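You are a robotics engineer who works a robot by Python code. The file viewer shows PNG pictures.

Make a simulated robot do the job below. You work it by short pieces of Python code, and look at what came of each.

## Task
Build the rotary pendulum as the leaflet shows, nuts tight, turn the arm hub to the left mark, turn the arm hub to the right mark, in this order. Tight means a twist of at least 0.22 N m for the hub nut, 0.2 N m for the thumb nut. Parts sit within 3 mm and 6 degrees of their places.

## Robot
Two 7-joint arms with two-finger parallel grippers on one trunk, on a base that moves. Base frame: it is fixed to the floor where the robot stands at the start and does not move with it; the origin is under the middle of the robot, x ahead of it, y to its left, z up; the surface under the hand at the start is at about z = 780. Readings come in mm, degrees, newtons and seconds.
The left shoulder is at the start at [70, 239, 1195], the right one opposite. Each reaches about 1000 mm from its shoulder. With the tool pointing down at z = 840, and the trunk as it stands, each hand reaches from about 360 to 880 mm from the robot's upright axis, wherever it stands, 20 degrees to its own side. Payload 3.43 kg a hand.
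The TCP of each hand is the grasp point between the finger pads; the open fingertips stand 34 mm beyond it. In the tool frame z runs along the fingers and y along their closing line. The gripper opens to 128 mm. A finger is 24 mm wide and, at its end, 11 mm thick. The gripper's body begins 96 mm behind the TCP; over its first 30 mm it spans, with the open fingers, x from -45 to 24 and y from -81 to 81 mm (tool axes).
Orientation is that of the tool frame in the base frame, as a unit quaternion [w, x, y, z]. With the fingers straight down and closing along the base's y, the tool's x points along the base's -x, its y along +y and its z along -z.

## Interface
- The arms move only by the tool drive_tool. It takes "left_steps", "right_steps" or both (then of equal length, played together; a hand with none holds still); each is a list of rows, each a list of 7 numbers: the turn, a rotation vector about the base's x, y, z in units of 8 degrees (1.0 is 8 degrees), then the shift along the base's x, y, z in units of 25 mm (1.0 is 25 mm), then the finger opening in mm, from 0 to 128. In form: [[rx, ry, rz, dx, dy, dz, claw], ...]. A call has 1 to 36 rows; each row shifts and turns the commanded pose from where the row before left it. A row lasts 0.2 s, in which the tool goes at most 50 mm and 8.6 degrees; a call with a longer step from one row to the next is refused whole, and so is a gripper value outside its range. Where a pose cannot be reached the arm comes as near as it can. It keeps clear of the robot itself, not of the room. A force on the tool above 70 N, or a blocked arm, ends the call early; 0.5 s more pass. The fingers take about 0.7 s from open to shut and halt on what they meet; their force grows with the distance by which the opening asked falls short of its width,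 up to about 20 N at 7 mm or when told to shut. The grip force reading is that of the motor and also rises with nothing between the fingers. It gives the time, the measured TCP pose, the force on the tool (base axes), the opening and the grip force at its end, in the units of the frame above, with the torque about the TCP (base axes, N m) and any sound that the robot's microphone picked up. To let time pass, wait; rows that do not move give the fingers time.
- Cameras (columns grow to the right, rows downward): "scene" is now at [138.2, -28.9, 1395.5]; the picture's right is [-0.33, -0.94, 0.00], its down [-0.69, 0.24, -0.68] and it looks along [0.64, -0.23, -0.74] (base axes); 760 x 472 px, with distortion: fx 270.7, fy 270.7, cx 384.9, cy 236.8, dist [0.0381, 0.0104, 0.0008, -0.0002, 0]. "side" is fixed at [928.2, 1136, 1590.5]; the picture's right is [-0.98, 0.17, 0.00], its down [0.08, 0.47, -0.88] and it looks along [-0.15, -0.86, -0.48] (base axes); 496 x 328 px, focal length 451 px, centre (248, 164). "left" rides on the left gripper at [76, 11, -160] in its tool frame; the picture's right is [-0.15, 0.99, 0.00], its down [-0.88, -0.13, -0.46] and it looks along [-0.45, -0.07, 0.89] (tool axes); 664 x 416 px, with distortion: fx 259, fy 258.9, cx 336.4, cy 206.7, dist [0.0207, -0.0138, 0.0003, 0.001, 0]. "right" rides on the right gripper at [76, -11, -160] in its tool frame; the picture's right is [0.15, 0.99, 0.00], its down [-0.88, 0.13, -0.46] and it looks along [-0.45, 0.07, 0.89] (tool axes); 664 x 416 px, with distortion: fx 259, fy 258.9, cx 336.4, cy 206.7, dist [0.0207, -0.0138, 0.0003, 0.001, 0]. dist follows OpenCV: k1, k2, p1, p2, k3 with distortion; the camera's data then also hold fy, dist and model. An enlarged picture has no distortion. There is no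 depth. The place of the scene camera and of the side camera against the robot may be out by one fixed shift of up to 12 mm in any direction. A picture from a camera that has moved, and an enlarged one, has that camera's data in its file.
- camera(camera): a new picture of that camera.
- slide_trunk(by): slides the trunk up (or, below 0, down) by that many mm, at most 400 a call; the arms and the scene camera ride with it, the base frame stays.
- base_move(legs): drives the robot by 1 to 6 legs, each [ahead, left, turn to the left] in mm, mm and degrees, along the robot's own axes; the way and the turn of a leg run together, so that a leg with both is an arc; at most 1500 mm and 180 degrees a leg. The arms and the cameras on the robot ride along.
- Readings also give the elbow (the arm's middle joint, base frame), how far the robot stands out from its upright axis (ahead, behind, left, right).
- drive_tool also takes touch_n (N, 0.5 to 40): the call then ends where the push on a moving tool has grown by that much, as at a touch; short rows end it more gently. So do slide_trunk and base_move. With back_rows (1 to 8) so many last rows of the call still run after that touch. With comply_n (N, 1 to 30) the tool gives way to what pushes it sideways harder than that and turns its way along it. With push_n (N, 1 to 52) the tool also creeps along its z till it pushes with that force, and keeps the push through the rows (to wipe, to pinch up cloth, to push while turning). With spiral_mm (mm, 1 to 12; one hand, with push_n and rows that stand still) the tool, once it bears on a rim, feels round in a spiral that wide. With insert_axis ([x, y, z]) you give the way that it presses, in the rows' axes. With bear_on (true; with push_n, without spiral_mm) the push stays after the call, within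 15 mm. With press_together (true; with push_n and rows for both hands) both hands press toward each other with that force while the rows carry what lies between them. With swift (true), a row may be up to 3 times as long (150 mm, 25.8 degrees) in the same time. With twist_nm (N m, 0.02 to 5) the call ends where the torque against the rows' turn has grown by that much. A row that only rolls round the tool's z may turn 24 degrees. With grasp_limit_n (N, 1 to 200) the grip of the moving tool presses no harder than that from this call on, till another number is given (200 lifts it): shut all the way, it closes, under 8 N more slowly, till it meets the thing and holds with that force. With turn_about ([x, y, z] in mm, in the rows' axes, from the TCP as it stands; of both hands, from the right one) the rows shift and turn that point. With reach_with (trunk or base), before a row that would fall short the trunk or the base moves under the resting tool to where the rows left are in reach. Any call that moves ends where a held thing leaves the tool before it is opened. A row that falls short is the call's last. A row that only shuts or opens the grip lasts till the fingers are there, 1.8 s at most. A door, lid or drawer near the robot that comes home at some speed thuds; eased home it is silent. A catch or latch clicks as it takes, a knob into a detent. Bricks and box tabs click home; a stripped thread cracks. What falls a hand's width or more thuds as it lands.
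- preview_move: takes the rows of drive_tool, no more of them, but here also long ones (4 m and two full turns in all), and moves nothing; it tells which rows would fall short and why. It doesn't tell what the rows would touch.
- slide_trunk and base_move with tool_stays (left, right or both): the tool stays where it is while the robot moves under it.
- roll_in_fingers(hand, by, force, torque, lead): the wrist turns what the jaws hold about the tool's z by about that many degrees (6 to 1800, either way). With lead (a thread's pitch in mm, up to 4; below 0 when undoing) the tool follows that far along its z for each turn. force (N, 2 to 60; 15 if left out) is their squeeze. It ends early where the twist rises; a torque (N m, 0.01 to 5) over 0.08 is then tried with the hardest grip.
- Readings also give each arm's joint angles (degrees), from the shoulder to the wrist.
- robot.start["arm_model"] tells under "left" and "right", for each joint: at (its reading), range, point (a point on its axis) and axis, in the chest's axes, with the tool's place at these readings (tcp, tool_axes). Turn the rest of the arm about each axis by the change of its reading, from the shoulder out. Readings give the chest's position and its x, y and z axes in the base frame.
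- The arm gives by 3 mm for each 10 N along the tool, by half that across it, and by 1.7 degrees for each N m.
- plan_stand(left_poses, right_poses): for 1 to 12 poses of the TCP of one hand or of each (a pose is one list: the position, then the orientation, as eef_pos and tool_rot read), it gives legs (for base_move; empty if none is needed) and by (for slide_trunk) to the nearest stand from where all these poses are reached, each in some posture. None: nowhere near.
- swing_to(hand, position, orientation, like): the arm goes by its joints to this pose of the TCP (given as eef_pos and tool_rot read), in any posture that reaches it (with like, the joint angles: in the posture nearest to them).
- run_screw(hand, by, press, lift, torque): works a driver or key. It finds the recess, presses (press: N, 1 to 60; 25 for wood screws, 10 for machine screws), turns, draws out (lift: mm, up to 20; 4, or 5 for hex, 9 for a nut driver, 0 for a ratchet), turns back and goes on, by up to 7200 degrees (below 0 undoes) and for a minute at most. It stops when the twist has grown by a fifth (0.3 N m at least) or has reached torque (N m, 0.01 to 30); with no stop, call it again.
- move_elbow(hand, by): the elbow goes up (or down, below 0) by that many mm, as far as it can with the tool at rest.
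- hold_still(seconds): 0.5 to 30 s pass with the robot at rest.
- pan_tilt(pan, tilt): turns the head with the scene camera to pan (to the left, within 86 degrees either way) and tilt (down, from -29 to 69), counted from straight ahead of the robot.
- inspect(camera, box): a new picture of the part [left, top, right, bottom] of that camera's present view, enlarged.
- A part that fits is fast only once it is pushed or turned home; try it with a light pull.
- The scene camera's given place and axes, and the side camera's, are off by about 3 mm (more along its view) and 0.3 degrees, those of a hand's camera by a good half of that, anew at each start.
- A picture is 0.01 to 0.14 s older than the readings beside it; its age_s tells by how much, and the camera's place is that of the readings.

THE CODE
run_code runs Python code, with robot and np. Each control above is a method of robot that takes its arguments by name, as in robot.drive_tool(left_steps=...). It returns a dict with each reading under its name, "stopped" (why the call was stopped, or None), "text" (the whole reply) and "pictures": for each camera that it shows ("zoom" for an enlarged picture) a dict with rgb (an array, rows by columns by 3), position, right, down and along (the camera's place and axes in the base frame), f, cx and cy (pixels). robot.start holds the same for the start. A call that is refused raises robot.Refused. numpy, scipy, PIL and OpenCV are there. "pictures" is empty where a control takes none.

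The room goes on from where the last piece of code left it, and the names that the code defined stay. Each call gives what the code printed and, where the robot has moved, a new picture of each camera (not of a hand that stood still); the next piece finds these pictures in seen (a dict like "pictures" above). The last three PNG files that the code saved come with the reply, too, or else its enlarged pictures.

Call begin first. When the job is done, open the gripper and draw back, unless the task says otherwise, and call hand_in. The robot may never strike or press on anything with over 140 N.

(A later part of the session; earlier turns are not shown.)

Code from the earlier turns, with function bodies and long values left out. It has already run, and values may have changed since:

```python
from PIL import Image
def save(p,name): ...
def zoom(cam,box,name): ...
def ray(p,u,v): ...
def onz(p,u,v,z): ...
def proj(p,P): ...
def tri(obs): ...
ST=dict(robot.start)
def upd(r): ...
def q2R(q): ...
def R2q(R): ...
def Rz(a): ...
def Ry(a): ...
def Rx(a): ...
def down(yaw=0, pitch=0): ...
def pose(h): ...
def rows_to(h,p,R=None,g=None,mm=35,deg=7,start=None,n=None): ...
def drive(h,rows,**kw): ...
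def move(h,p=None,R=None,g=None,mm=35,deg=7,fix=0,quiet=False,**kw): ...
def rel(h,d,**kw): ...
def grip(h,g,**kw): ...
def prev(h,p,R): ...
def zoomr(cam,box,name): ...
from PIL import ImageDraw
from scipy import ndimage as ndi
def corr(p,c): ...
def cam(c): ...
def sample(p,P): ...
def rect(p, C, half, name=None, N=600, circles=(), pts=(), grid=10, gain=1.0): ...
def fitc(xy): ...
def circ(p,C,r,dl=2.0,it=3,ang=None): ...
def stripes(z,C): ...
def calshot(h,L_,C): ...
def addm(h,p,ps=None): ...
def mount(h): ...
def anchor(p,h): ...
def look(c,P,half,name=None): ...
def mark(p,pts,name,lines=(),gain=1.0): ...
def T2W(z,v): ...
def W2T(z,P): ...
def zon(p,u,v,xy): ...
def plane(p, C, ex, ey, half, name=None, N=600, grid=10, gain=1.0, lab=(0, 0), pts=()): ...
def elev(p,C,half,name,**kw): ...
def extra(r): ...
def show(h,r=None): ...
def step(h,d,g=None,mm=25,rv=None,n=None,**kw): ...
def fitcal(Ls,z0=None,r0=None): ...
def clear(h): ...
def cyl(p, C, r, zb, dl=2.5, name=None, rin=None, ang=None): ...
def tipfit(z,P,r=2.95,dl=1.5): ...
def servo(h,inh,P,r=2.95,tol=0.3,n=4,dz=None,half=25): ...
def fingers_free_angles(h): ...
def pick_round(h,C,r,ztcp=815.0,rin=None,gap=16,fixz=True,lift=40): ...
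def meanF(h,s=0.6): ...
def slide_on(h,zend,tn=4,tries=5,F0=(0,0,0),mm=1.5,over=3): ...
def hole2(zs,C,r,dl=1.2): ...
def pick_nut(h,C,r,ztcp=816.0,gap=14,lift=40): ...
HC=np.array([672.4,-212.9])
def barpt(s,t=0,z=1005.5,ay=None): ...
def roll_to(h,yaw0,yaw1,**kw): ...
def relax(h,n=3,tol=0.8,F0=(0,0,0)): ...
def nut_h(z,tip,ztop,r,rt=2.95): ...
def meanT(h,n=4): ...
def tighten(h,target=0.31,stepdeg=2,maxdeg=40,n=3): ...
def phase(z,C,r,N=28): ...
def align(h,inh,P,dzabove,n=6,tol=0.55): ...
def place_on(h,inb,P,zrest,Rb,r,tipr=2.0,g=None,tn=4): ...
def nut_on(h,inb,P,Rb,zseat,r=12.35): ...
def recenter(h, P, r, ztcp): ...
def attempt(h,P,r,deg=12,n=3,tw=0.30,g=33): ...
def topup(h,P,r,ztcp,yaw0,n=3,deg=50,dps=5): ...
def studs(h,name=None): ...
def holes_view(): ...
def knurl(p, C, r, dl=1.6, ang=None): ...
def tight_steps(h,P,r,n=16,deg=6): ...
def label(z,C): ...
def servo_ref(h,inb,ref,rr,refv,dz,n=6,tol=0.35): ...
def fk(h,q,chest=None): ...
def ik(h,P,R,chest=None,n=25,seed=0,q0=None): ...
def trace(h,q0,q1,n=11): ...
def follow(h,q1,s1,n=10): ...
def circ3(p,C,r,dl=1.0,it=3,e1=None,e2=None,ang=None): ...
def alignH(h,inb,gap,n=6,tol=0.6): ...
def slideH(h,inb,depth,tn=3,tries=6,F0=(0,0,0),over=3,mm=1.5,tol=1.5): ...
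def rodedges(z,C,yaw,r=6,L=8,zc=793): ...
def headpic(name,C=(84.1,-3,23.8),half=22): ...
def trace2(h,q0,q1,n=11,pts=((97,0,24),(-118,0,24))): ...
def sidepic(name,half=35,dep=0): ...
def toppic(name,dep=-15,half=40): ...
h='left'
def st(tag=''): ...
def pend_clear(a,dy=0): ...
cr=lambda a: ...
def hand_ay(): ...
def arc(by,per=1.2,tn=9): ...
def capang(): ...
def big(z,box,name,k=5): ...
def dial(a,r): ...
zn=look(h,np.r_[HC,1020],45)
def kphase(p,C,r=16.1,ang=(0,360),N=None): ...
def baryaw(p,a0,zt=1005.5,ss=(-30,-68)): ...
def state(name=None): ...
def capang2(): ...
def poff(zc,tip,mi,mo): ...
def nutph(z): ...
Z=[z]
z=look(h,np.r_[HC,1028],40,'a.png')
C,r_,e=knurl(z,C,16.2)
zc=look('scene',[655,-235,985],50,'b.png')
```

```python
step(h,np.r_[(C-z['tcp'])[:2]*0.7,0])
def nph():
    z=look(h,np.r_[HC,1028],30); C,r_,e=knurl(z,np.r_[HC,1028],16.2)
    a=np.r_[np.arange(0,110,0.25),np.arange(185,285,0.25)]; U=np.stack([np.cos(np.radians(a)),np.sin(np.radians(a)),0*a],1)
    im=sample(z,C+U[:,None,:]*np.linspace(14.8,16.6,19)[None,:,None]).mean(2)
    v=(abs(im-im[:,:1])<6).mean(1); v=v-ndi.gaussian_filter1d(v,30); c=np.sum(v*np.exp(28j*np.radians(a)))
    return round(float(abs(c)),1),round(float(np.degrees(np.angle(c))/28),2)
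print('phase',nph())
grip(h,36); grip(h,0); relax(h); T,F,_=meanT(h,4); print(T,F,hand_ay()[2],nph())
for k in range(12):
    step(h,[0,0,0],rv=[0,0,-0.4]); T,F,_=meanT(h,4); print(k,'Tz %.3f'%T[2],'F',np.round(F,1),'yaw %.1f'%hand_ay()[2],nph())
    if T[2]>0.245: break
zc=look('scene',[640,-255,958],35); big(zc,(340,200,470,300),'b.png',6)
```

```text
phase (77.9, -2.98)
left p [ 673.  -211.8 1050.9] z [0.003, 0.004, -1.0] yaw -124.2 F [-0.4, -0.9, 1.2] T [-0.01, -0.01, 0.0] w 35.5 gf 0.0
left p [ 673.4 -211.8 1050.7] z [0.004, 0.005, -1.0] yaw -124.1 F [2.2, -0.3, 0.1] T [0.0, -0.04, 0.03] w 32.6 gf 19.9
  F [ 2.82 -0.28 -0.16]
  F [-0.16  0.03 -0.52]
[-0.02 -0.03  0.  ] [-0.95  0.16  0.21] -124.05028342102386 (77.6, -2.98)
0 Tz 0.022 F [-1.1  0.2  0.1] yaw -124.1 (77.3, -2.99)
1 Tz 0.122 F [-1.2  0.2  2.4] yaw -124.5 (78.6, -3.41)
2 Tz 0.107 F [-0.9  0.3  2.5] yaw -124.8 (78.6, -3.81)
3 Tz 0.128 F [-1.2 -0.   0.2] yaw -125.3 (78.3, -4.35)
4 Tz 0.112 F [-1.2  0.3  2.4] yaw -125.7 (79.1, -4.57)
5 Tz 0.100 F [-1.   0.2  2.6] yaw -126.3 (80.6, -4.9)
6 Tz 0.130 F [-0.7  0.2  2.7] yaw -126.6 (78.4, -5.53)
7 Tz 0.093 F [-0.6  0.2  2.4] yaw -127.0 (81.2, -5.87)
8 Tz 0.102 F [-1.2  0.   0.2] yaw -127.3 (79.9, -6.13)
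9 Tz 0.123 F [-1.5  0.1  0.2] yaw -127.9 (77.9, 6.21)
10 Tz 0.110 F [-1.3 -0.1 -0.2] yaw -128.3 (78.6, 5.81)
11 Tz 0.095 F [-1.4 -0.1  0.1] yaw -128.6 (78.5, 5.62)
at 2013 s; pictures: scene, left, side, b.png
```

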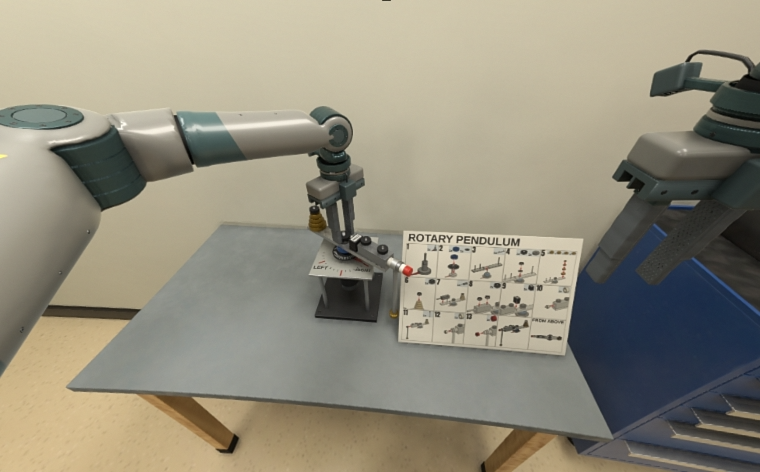

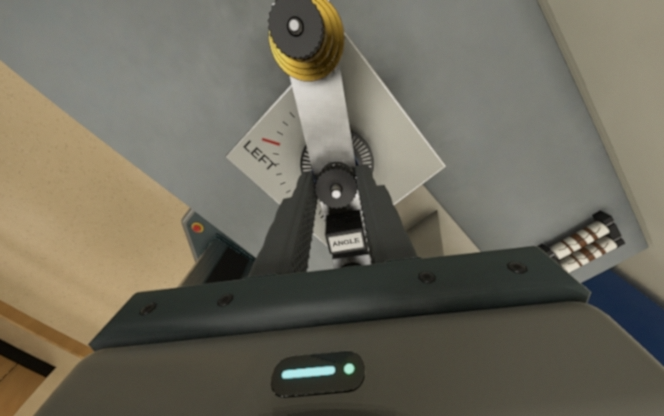

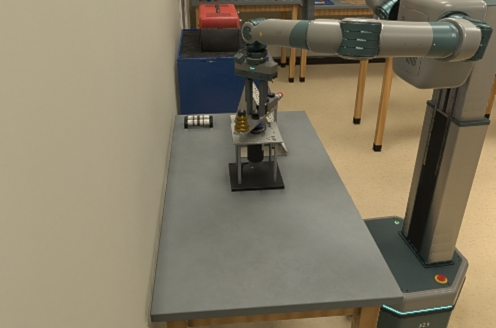

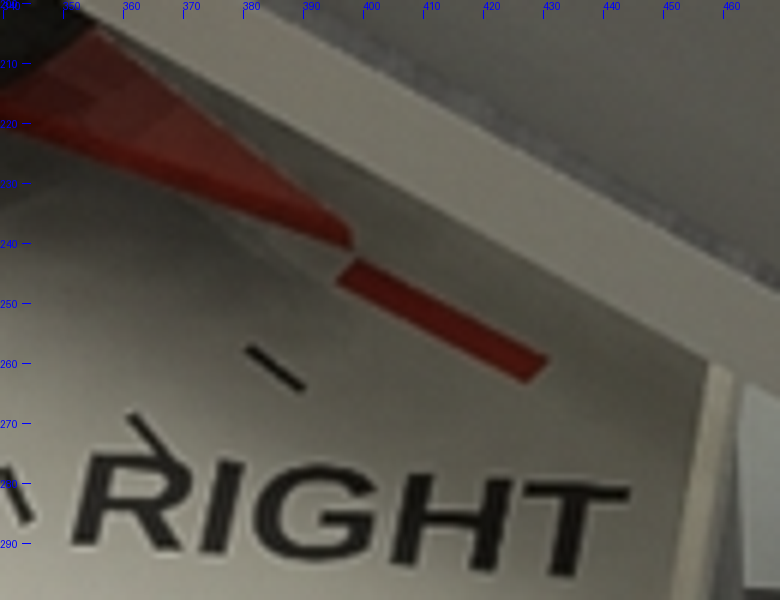

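```python
def ptr():
    # pointer angle against the dial, from the scene camera
    z=look('scene',[640,-255,958],35); C=np.r_[HC,959.7]
    im,t=rect(z,C,80,N=640); m=(im[...,0]>1.7*im[...,1])&(im[...,0]>1.7*im[...,2])&(im[...,0]>35)
    im2,_=rect(z,np.r_[HC,955.3],80,N=640); m2=(im2[...,0]>1.7*im2[...,1])&(im2[...,0]>1.7*im2[...,2])&(im2[...,0]>35)
    X,Y=np.meshgrid(t,t,indexing='ij'); A=np.degrees(np.arctan2(-Y,-X)); Rr_=np.hypot(X,Y)
    off=[]
    for a0 in (-64.6,-4.6):
        k=m2&(abs(A-a0)<6)&(Rr_>55)&(Rr_<82)
        if k.sum()>300: off.append(np.array([X[k].mean(),Y[k].mean()])+67.3*np.array([np.cos(np.radians(a0)),np.sin(np.radians(a0))]))
    o=np.mean(off,0); A=np.degrees(np.arctan2(-(Y-o[1]),-(X-o[0]))); Rr_=np.hypot(X-o[0],Y-o[1])
    k=m&(Rr_>46)&(Rr_<54)
    return round(float(np.median(A[k])),2)
print('cap',capang2(),'ptr',ptr())
for k in range(14):
    step(h,[0,0,0],rv=[0,0,-0.8]); T,F,_=meanT(h,3); print(k,'Tz %.3f'%T[2],'F',np.round(F,1),'yaw %.1f'%hand_ay()[2],'nut',nph(),'cap',capang2()[0],'ptr',ptr())
    if T[2]>0.29: break
```

```text
cap (52.9, 201.5) ptr 55.35
0 Tz 0.113 F [-1.4  2.1 -0.1] yaw -129.3 nut (75.9, 4.73) cap 52.58 ptr 55.31
1 Tz 0.120 F [-1.4  2.3 -0.2] yaw -130.2 nut (80.0, 3.97) cap 52.28 ptr 55.27
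2 Tz 0.113 F [-4.2  0.8  0.1] yaw -131.2 nut (78.4, 3.32) cap 51.98 ptr 55.22
3 Tz 0.120 F [-4.1  2.4  0.1] yaw -131.9 nut (75.5, 2.74) cap 51.7 ptr 55.14
4 Tz 0.117 F [-4.1  0.7 -0.1] yaw -132.7 nut (79.9, 1.96) cap 51.46 ptr 55.12
5 Tz 0.113 F [-1.3  2.6  0.1] yaw -133.2 nut (80.7, 1.69) cap 51.4 ptr 55.11
6 Tz 0.230 F [-1.6  2.2  0.1] yaw -133.9 nut (78.4, 1.2) cap 51.35 ptr 55.03
7 Tz 0.227 F [-1.3  2.1  0.2] yaw -134.8 nut (80.0, 1.15) cap 51.31 ptr 54.94
8 Tz 0.247 F [-1.   0.3 -0.1] yaw -135.6 nut (77.3, 1.23) cap 51.24 ptr 54.94
9 Tz 0.217 F [-0.8 -0.6 -0. ] yaw -136.2 nut (78.9, 1.04) cap 51.2 ptr 54.86
10 Tz 0.223 F [-0.4  0.3 -0. ] yaw -137.3 nut (82.3, 1.01) cap 51.14 ptr 54.78
11 Tz 0.193 F [-0.5 -0.1 -0. ] yaw -138.2 nut (81.2, 0.77) cap 51.09 ptr 54.73
12 Tz 0.217 F [-0.7  0.3 -0.1] yaw -138.8 nut (79.7, 0.87) cap 51.05 ptr 54.7
13 Tz 0.193 F [ 2.6 -0.3  0.1] yaw -139.9 nut (80.2, 0.87) cap 51.01 ptr 54.63
at 2041 s; pictures: scene, left, side, 3053_zoom.png, 3055_zoom.png, 3057_zoom.png
```

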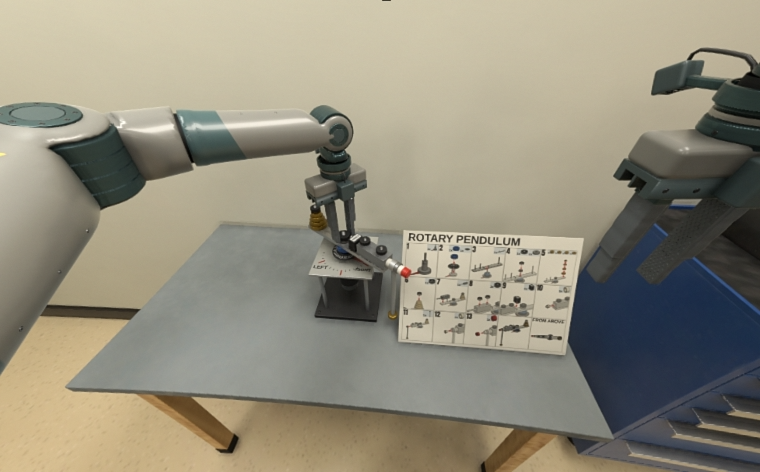

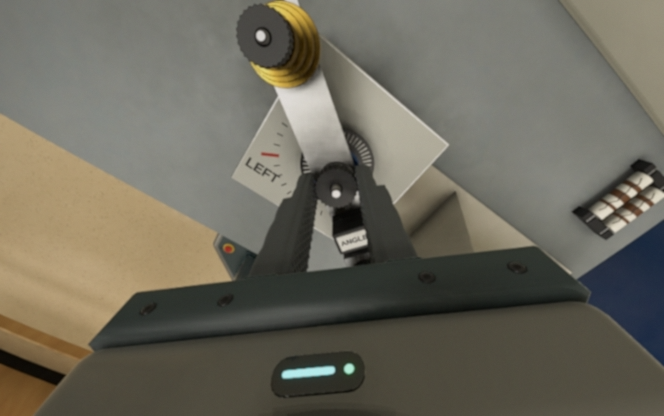

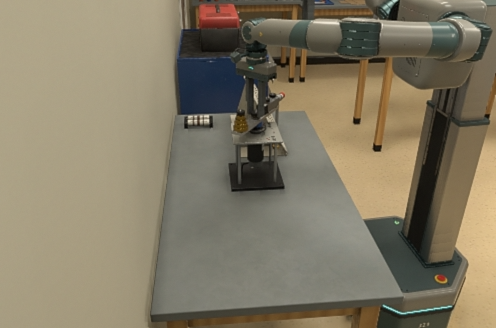

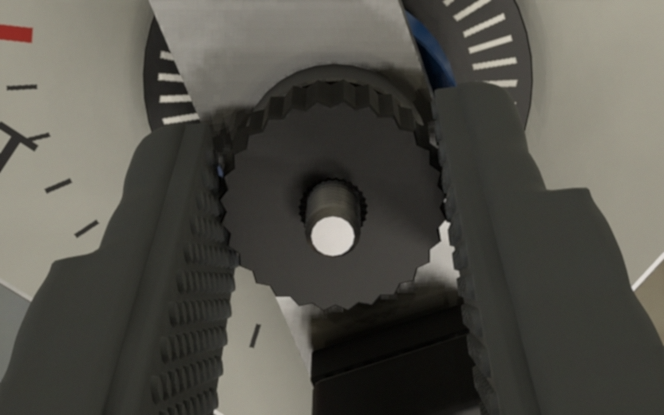

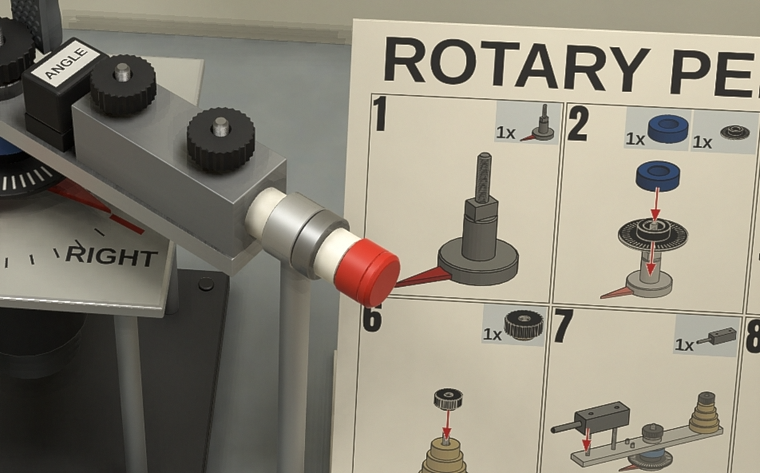

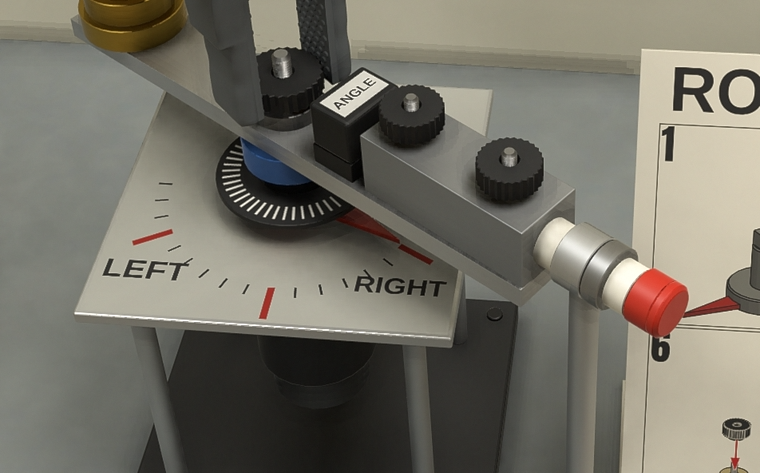

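```python
def rep(tag=''):
    print(tag,'yaw %.1f'%hand_ay()[2],'nut',nph()[1],'cap',capang2()[0],'ptr',ptr())
def series(n=4):
    out=[ST[h+'_torque'][2]]
    for i in range(n): upd(robot.hold_still(seconds=0.5)); out.append(ST[h+'_torque'][2])
    return out,np.round(ST[h+'_mean force'],1)
grip(h,40); rep('open')
step(h,[0,0,0],rv=[0,0,25]); 
z=look(h,np.r_[HC,1028],40); C,r_,e=knurl(z,np.r_[HC,1028],16.2); print(W2T(z,C),z['tcp'])
step(h,np.r_[(C-z['tcp'])[:2]*0.7,1050.0-z['tcp'][2]])
grip(h,0); relax(h); rep('gripped')
for k in range(4):
    step(h,[0,0,0],rv=[0,0,-6],n=3); s=series(3); print(s); rep()
```

```text
left p [ 672.7 -211.6 1051.4] z [0.001, -0.002, -1.0] yaw -139.9 F [0.3, -0.4, 0.6] T [0.01, -0.02, 0.0] w 40.0 gf 0.1
open yaw -139.9 nut 0.88 cap 51.02 ptr 54.62
[ 1.18  0.07 22.18] [ 672.24 -213.45 1050.18]
left p [ 672.9 -211.8 1050.4] z [-0.004, 0.002, -1.0] yaw -115.1 F [-1.1, 1.0, 2.6] T [-0.04, -0.01, 0.0] w 33.0 gf 20.0
  F [-0.2   0.64  2.3 ]
gripped yaw -115.1 nut 0.99 cap 51.0 ptr 54.55
([0.22, 0.16, 0.15, 0.11], array([-1.2,  0.4, -0.4]))
 yaw -121.0 nut 0.99 cap 50.93 ptr 54.54
([0.31, 0.23, 0.21, 0.17], array([-0.2, -0.6,  0.1]))
 yaw -126.6 nut 0.81 cap 50.87 ptr 54.48
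([0.36, 0.29, 0.27, 0.28], array([-0.4,  0.8, -0. ]))
 yaw -132.5 nut 0.69 cap 50.79 ptr 54.36
([0.27, 0.27, 0.26, 0.27], array([-0. , -0.1,  2.5]))
 yaw -138.7 nut 0.56 cap 50.72 ptr 54.26
at 2055 s; pictures: scene, side, 3113_zoom.png, 3115_zoom.png, 3117_zoom.png
```

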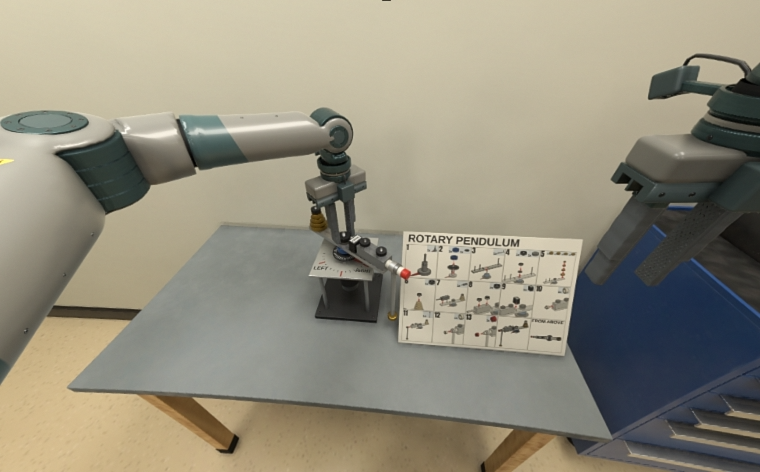

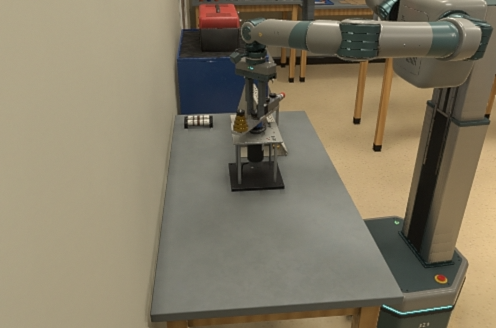

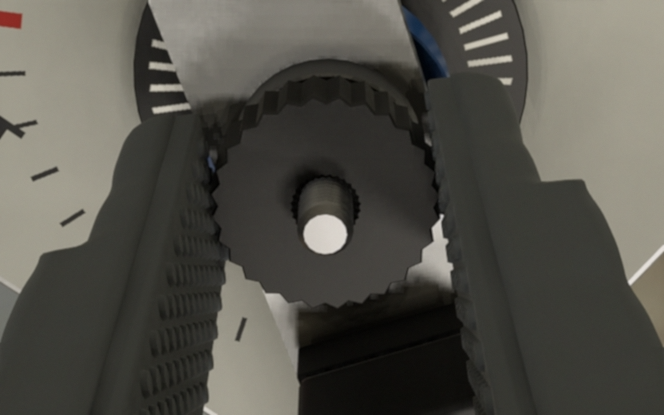

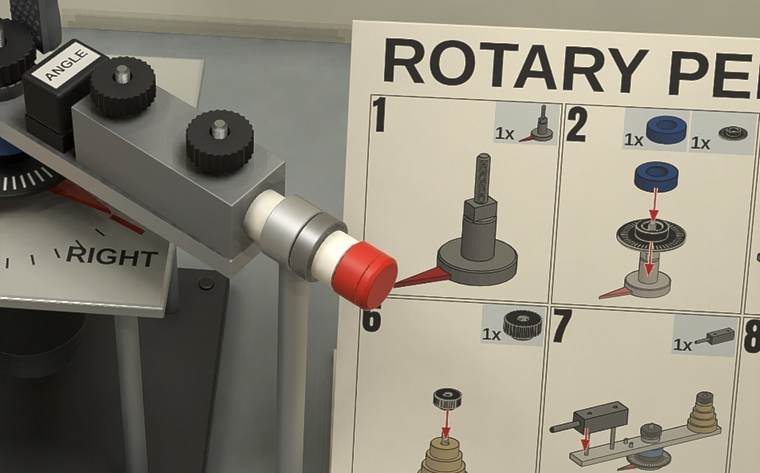

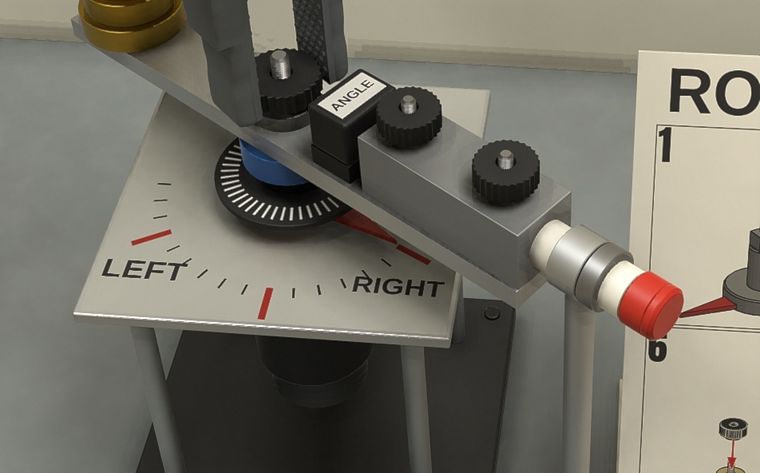

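```python
grip(h,44); rep('open')
names=['zH','zN','zN2','zn1','zT1','zT1r','zD','zW1','zbarL','zk','zk2','zsn3','zsn4','zax','zax2','zpd','zb4','q','f','sc']
W=Image.new('RGB',(5*300,4*200))
for i,n in enumerate(names):
    p=globals()[n]; im=Image.fromarray(np.asarray(p['rgb']).astype(np.uint8)).resize((300,190)); ImageDraw.Draw(im).text((3,3),n,fill='red'); W.paste(im,(300*(i%5),200*(i//5)))
W.save('a.png')
```

```text
left p [ 673.5 -211.6 1049.1] z [-0.005, 0.007, -1.0] yaw -139.1 F [0.7, -0.2, 0.5] T [0.02, 0.02, -0.04] w 43.3 gf 0.1
open yaw -139.1 nut 0.57 cap 50.73 ptr 54.25
at 2055 s; pictures: scene, left, side, a.png
```

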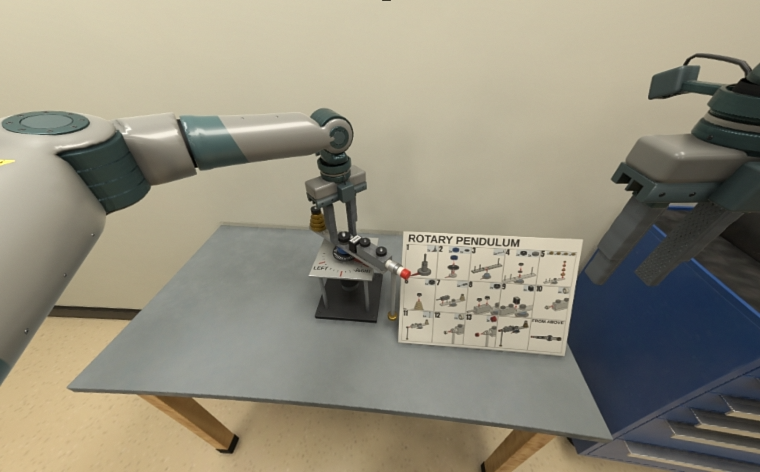

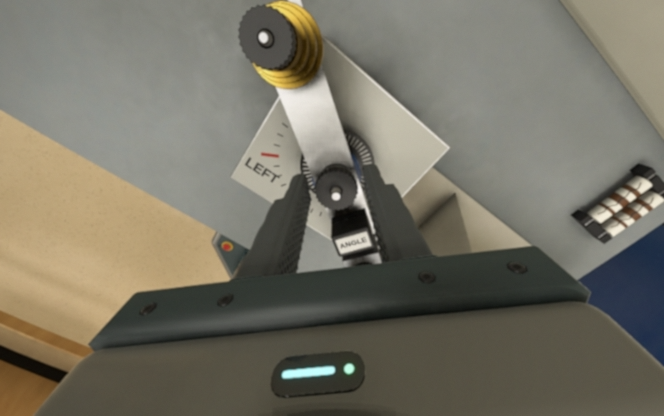

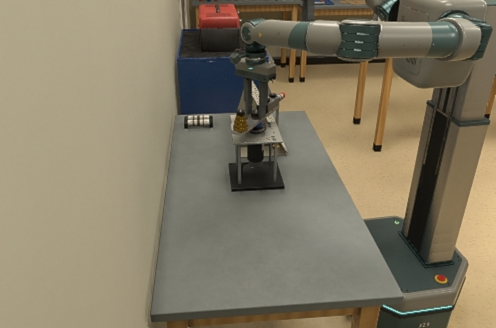

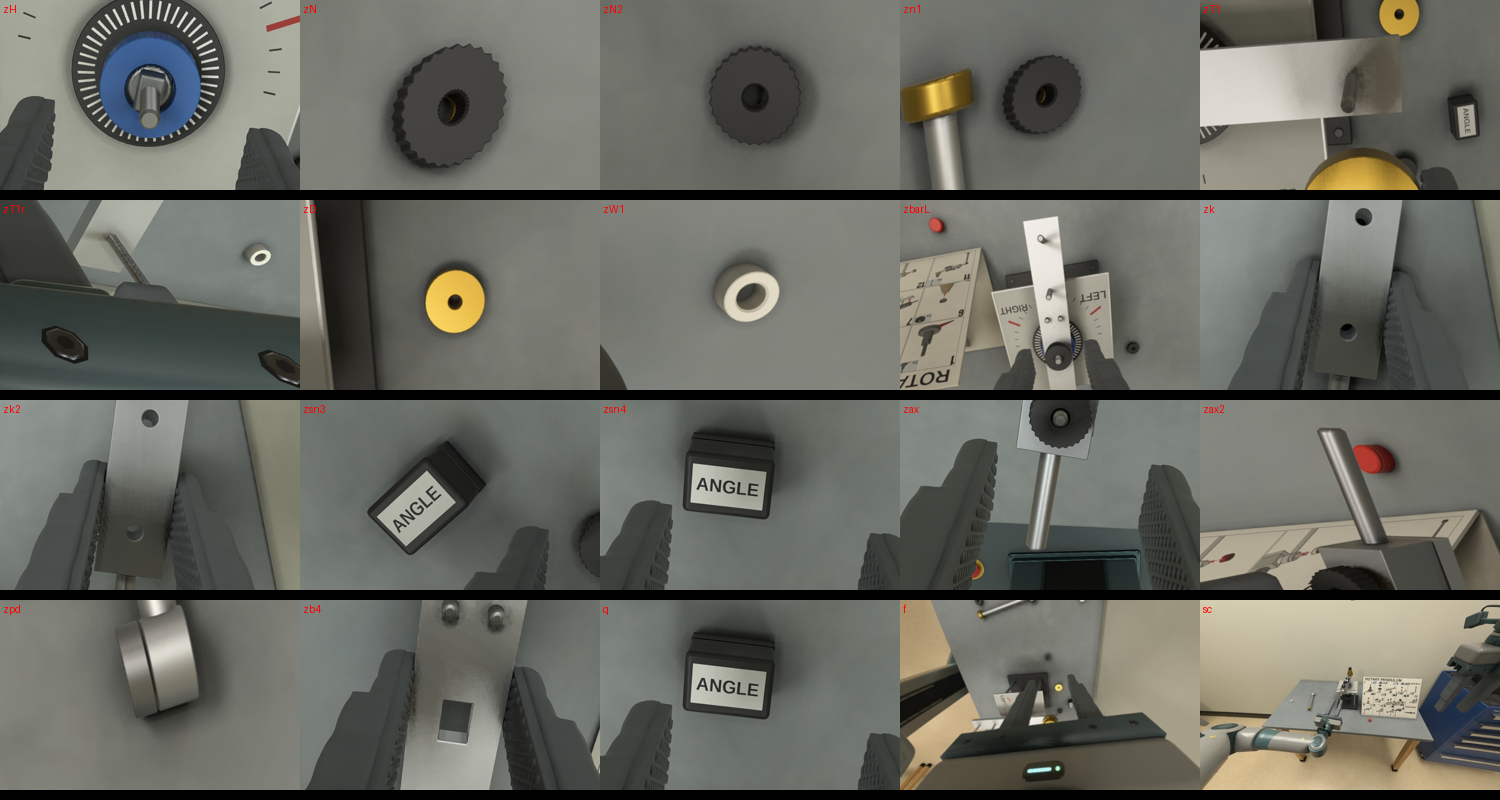

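```python
step(h,[0,0,0],rv=[0,0,8]); 
z=look(h,np.r_[HC,1028],40); C,r_,e=knurl(z,np.r_[HC,1028],16.2); print(W2T(z,C),z['tcp'])
step(h,np.r_[(C-z['tcp'])[:2]*0.7,0])
grip(h,0); relax(h); rep('gripped'); n0=nph()[1]
for k in range(10):
    step(h,[0,0,0],rv=[0,0,0.3]); T,F,_=meanT(h,3); n1=nph()[1]; print(k,'Tz %.3f'%T[2],'F',np.round(F,1),'yaw %.1f'%hand_ay()[2],'nut',n1,'cap',capang2()[0],'ptr',ptr())
    if T[2]<-0.16 or abs(n1-n0)>1.5: break
```

```text
[-0.12  0.15 21.28] [ 673.35 -211.94 1049.28]
left p [ 673.2 -211.5 1049.8] z [0.0, 0.004, -1.0] yaw -131.0 F [-1.7, 1.1, -0.5] T [-0.01, -0.01, -0.02] w 32.7 gf 20.4
  F [-1.81  0.42  0.21]
  F [-1.26  0.32  0.13]
  F [-1.29  0.25  0.21]
gripped yaw -130.7 nut 0.52 cap 50.79 ptr 54.25
0 Tz 0.057 F [ 2.6 -0.2  0.2] yaw -130.7 nut 0.55 cap 50.8 ptr 54.21
1 Tz -0.030 F [2.9 0.3 0.1] yaw -130.4 nut 0.9 cap 50.97 ptr 54.25
2 Tz 0.037 F [2.6 0.1 0. ] yaw -130.2 nut 0.9 cap 50.99 ptr 54.27
3 Tz -0.020 F [2.9 0.4 0.3] yaw -129.8 nut 1.06 cap 51.15 ptr 54.25
4 Tz 0.033 F [ 3.3 -1.7  0.1] yaw -129.8 nut 1.08 cap 51.15 ptr 54.27
5 Tz 0.017 F [ 2.9 -2.   0.1] yaw -129.2 nut 1.52 cap 51.24 ptr 54.29
6 Tz -0.037 F [ 3.5 -2.1 -0. ] yaw -129.0 nut 1.71 cap 51.41 ptr 54.28
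7 Tz 0.003 F [ 0.2 -2.5  2.3] yaw -128.8 nut 1.64 cap 51.43 ptr 54.23
8 Tz -0.030 F [ 2.9 -3.2  0.1] yaw -128.3 nut 2.05 cap 51.62 ptr 54.27
at 2078 s; pictures: scene, left, side, 3231_zoom.png, 3233_zoom.png, 3235_zoom.png
```

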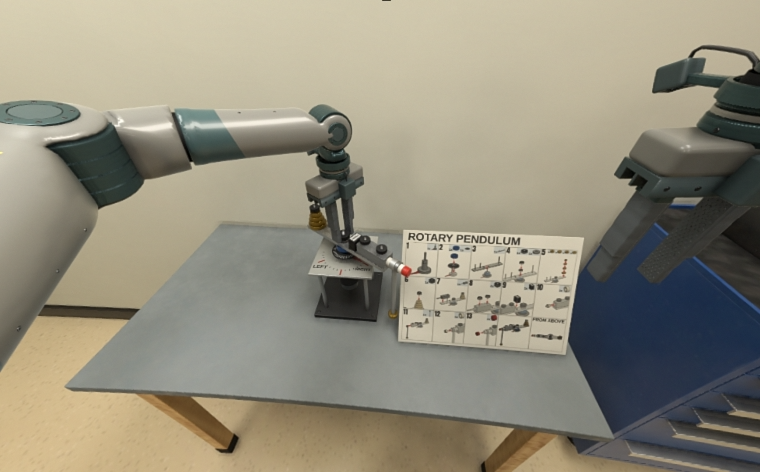

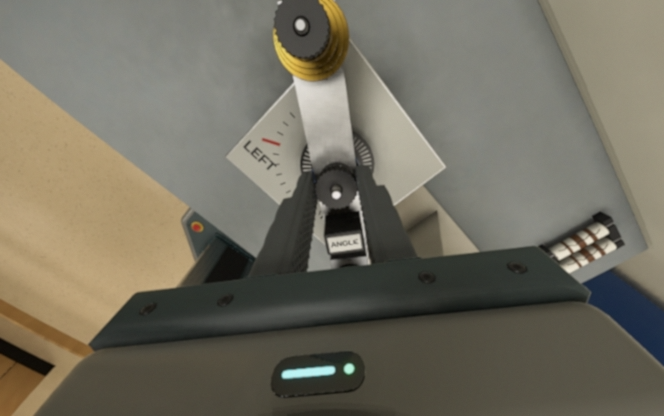

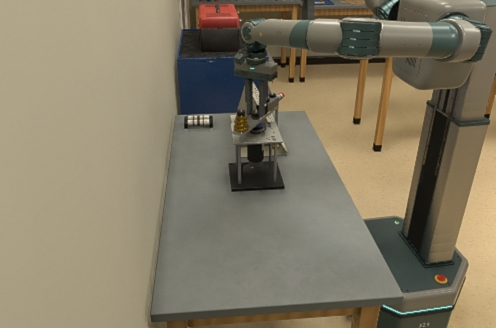

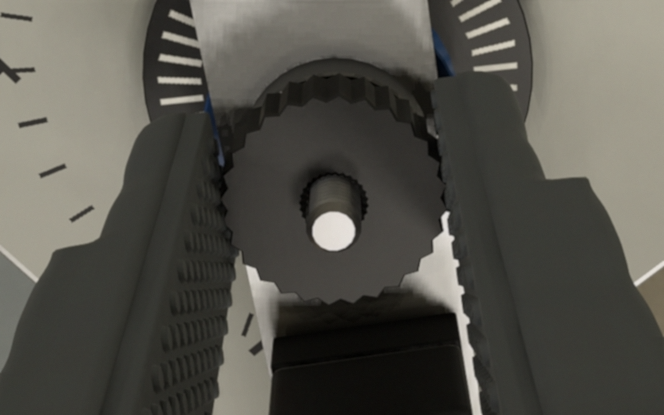

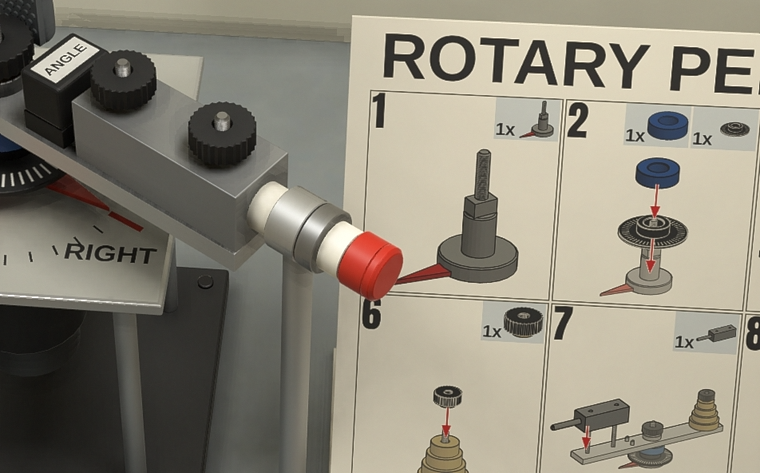

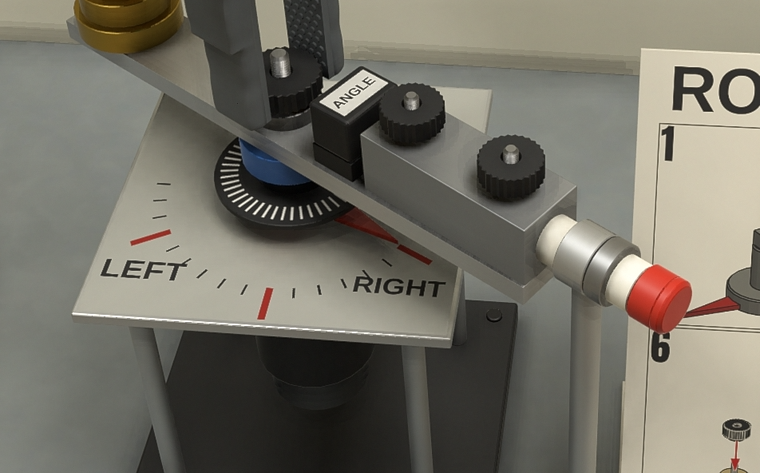

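```python
for k in range(4):
    step(h,[0,0,0],rv=[0,0,-5],n=3); s=series(2); print(s); rep()
grip(h,44); rep('open')
step(h,[0,0,30],mm=6); step(h,[0,0,70],mm=15)
AY=51.6
W=barpt(-100,0,1066)
move(h,[W[0],W[1],1150],down(220),mm=15)
z=look(h,W,40,'a.png'); C,r_,e=knurl(z,W,13.0); print(C,r_,e,z['tcp'])
zs=look('side',W,50); plane(zs,W,[-1,0,0],[0,0,1],40,'b.png',grid=5,lab=(0,1066))
```

```text
([0.36, 0.29, 0.34], array([ 3.3, -0.1,  0.8]))
 yaw -132.6 nut 0.51 cap 51.17 ptr 54.18
([0.27, 0.27, 0.25], array([ 3.5, -1.5,  0.9]))
 yaw -137.7 nut 0.28 cap 51.12 ptr 54.09
([0.29, 0.18, 0.15], array([ 3.4, -1.9,  0.6]))
 yaw -142.9 nut 0.26 cap 51.06 ptr 54.08
([0.31, 0.27, 0.27], array([ 5.6, -2.1,  0.3]))
 yaw -148.0 nut 0.29 cap 50.98 ptr 54.01
left p [ 673.7 -211.  1050.5] z [0.002, 0.009, -1.0] yaw -148.0 F [-0.1, 0.3, 0.6] T [-0.01, 0.01, -0.03] w 43.5 gf 0.1
open yaw -148.0 nut 0.33 cap 50.98 ptr 53.93
left p [ 734.3 -133.9 1148.6] z [-0.007, -0.005, -1.0] yaw -140.2 F [0.0, -0.2, -1.1] T [0.0, 0.0, 0.0] w 43.5 gf 0.1
[ 734.62 -134.29 1066.  ] 12.9 0.25 [ 735.13 -134.15 1148.85]
at 2091 s; pictures: scene, left, side, a.png, b.png
```

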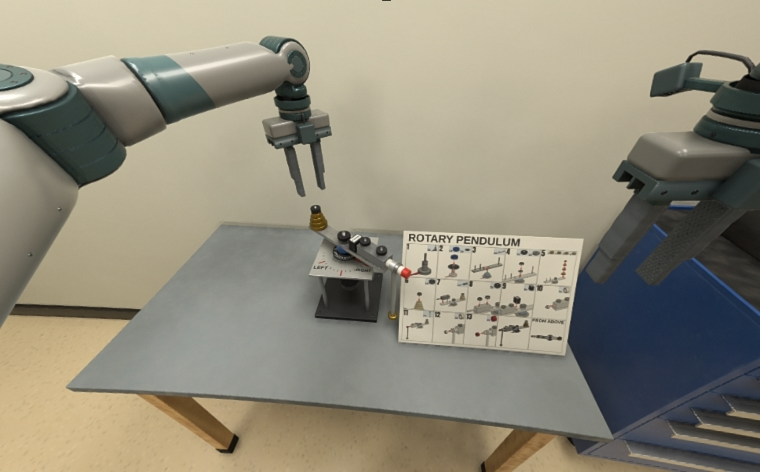

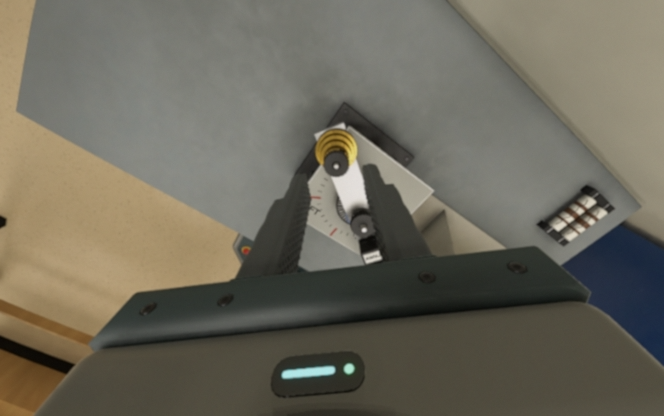

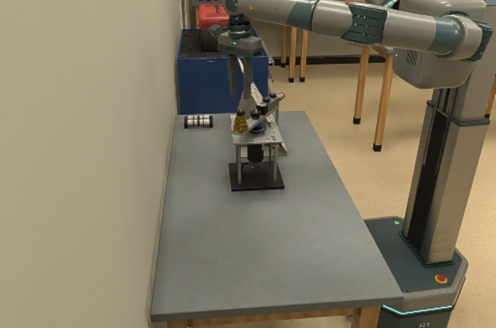

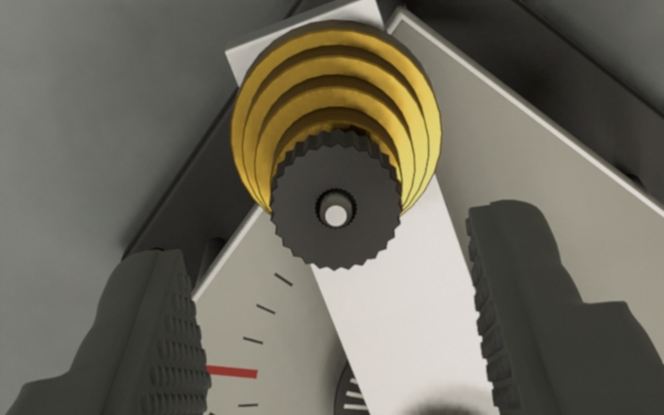

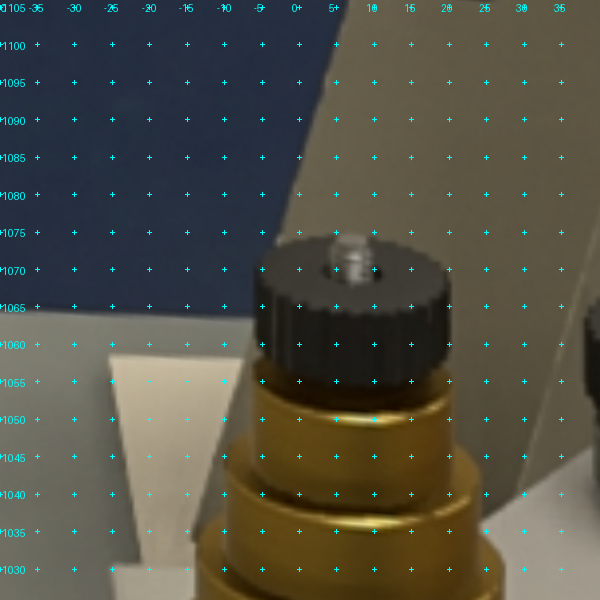

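```python
def kph(Cn,r,NT=28):
    z=look(h,Cn,26); C,r_,e=knurl(z,Cn,r)
    y=hand_ay()[2]
    a=np.r_[np.arange(y-180-50,y-180+50,0.25),np.arange(y-50,y+50,0.25)]; U=np.stack([np.cos(np.radians(a)),np.sin(np.radians(a)),0*a],1)
    im=sample(z,C+U[:,None,:]*np.linspace(r-1.3,r+0.4,19)[None,:,None]).mean(2)
    v=(abs(im-im[:,:1])<6).mean(1); v=v-ndi.gaussian_filter1d(v,30); c=np.sum(v*np.exp(NT*1j*np.radians(a)))
    return round(float(np.degrees(np.angle(c))/NT),2),round(float(abs(c))),C
def goto_nut(C,r,ztcp,g=40):
    z=look(h,C,35); C,r_,e=knurl(z,C,r)
    step(h,[C[0]-z['tcp'][0],C[1]-z['tcp'][1],ztcp+20-z['tcp'][2]],g=g,mm=8,touch_n=3)
    z=look(h,C,35); C,r_,e=knurl(z,C,r)
    step(h,[C[0]-z['tcp'][0],C[1]-z['tcp'][1],ztcp-z['tcp'][2]],mm=3,touch_n=3)
    for i in range(3):
        z=look(h,C,35); C,r_,e=knurl(z,C,r); d=(C-z['tcp'])[:2]
        if np.linalg.norm(d)<0.6: break
        step(h,np.r_[d*0.6,0])
    print('at nut',C,r_,W2T(z,C)); return C
Cw=goto_nut(C,12.9,1090.5)
print([(n,kph(Cw,12.9,n)[:2]) for n in (24,26,28,30)])
grip(h,30); grip(h,0); relax(h)
def rep2(Cn,tag=''):
    k=kph(Cn,12.9); print(tag,'yaw %.1f'%hand_ay()[2],'nut',k[:2],'cap',capang2()[0],'ptr',ptr()); return k[0]
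rep2(Cw)
for k in range(5):
    step(h,[0,0,0],rv=[0,0,-0.5]); T,F,_=meanT(h,2); rep2(Cw,'Tz %.3f F %s'%(T[2],np.round(F,1)))
```

```text
at nut [ 735.33 -134.47 1066.  ] 12.75 [ 0.12  0.36 24.7 ]
[(24, (5.57, 47)), (26, (-5.29, 85)), (28, (-1.59, 36)), (30, (-5.86, 33))]
left p [ 735.1 -133.8 1090.9] z [-0.008, -0.003, -1.0] yaw -140.2 F [-0.7, 1.0, -1.1] T [-0.01, 0.02, -0.03] w 29.6 gf 0.1
left p [ 735.2 -134.2 1090.9] z [-0.004, 0.001, -1.0] yaw -140.4 F [-1.0, -1.1, -0.2] T [-0.03, -0.05, 0.01] w 25.1 gf 19.9
  F [-0.91 -0.19 -0.01]
  F [0.93 0.15 0.19]
  F [ 1.46 -0.31  0.06]
 yaw -140.0 nut (5.47, 2) cap 51.15 ptr 54.17
Tz 0.095 F [ 1.6 -0.2  0.4] yaw -140.2 nut (3.49, 12) cap 51.17 ptr 54.21
Tz 0.125 F [1.9 0.2 0. ] yaw -140.7 nut (3.2, 13) cap 51.15 ptr 54.17
Tz 0.080 F [0.5 1.6 2.1] yaw -141.2 nut (2.65, 18) cap 50.96 ptr 54.15
Tz 0.060 F [2.2 1.5 0.6] yaw -141.6 nut (3.43, 3) cap 50.79 ptr 54.16
Tz 0.100 F [ 2.  -0.4 -0.1] yaw -142.4 nut (2.53, 13) cap 50.89 ptr 54.09
at 2108 s; pictures: scene, left, side, 3358_zoom.png, 3360_zoom.png, 3362_zoom.png
```

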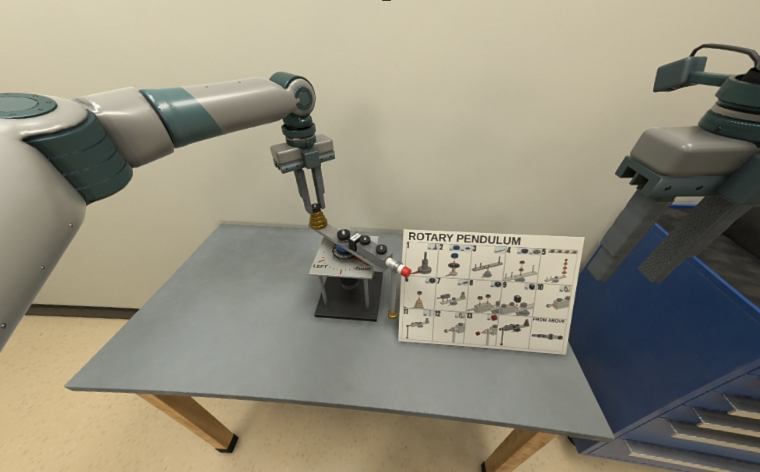

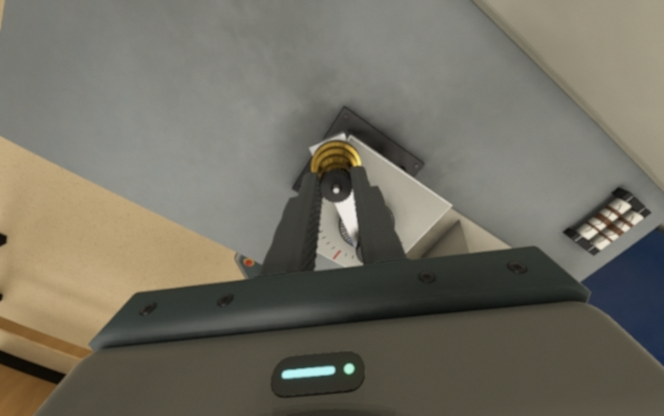

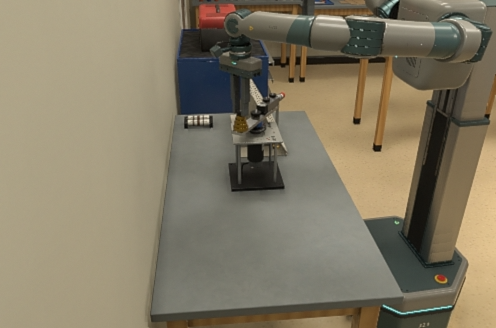

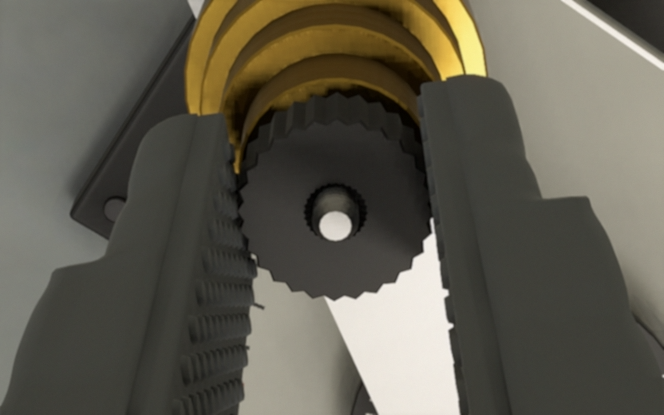

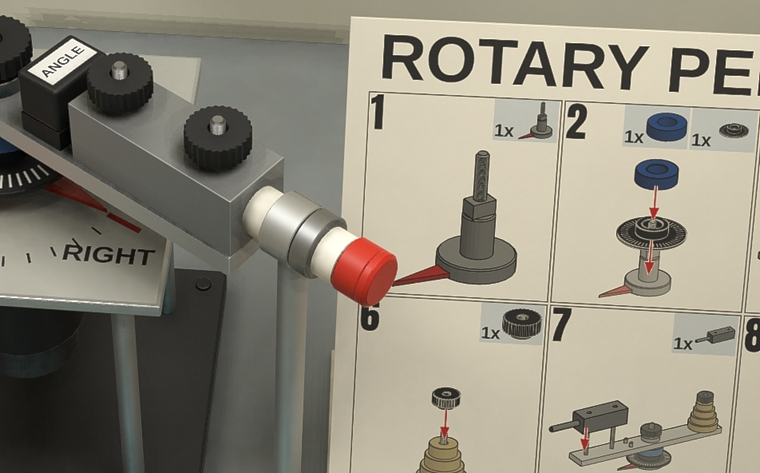

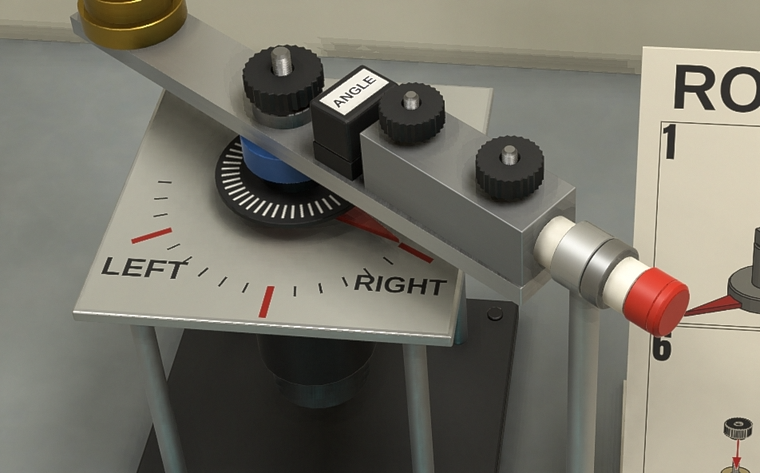

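```python
def rep2(Cn,tag=''):
    k=kph(Cn,12.8,26); print(tag,'yaw %.1f'%hand_ay()[2],'nut',k[:2],'cap',capang2()[0],'ptr',ptr()); return k[0]
rep2(Cw)
for k in range(4):
    step(h,[0,0,0],rv=[0,0,-0.6]); s=series(2); rep2(Cw,str(s))
for k in range(4):
    step(h,[0,0,0],rv=[0,0,-4],n=2); s=series(2); rep2(Cw,str(s))
```

```text
yaw -142.4 nut (-6.84, 68) cap 50.89 ptr 54.09
([0.19, 0.13, 0.09], array([1.4, 0.2, 0.5])) yaw -142.7 nut (6.85, 60) cap 50.96 ptr 54.15
([0.09, 0.07, 0.05], array([-0.4, -1. , -0.5])) yaw -143.5 nut (6.17, 55) cap 50.82 ptr 54.12
([0.15, 0.07, 0.06], array([ 1.9, -0.3,  0.1])) yaw -143.9 nut (6.03, 52) cap 50.88 ptr 54.14
([0.25, 0.08, 0.07], array([ 2. , -0.3, -0.1])) yaw -144.8 nut (5.82, 41) cap 50.95 ptr 54.17
([0.11, 0.06, 0.05], array([-0.9, -1.3,  0.1])) yaw -148.9 nut (6.29, 13) cap 50.78 ptr 54.19
([0.18, 0.1, 0.12], array([ 0. , -2.6,  0. ])) yaw -152.5 nut (6.08, 23) cap 50.78 ptr 54.16
([0.2, 0.12, 0.07], array([ 1.5, -0.2,  0.2])) yaw -156.5 nut (5.22, 45) cap 50.84 ptr 54.12
([0.18, 0.09, 0.13], array([ 1., -1.,  0.])) yaw -160.8 nut (4.38, 35) cap 50.84 ptr 54.08
at 2122 s; pictures: scene, left, side, 3437_zoom.png, 3439_zoom.png, 3441_zoom.png
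```

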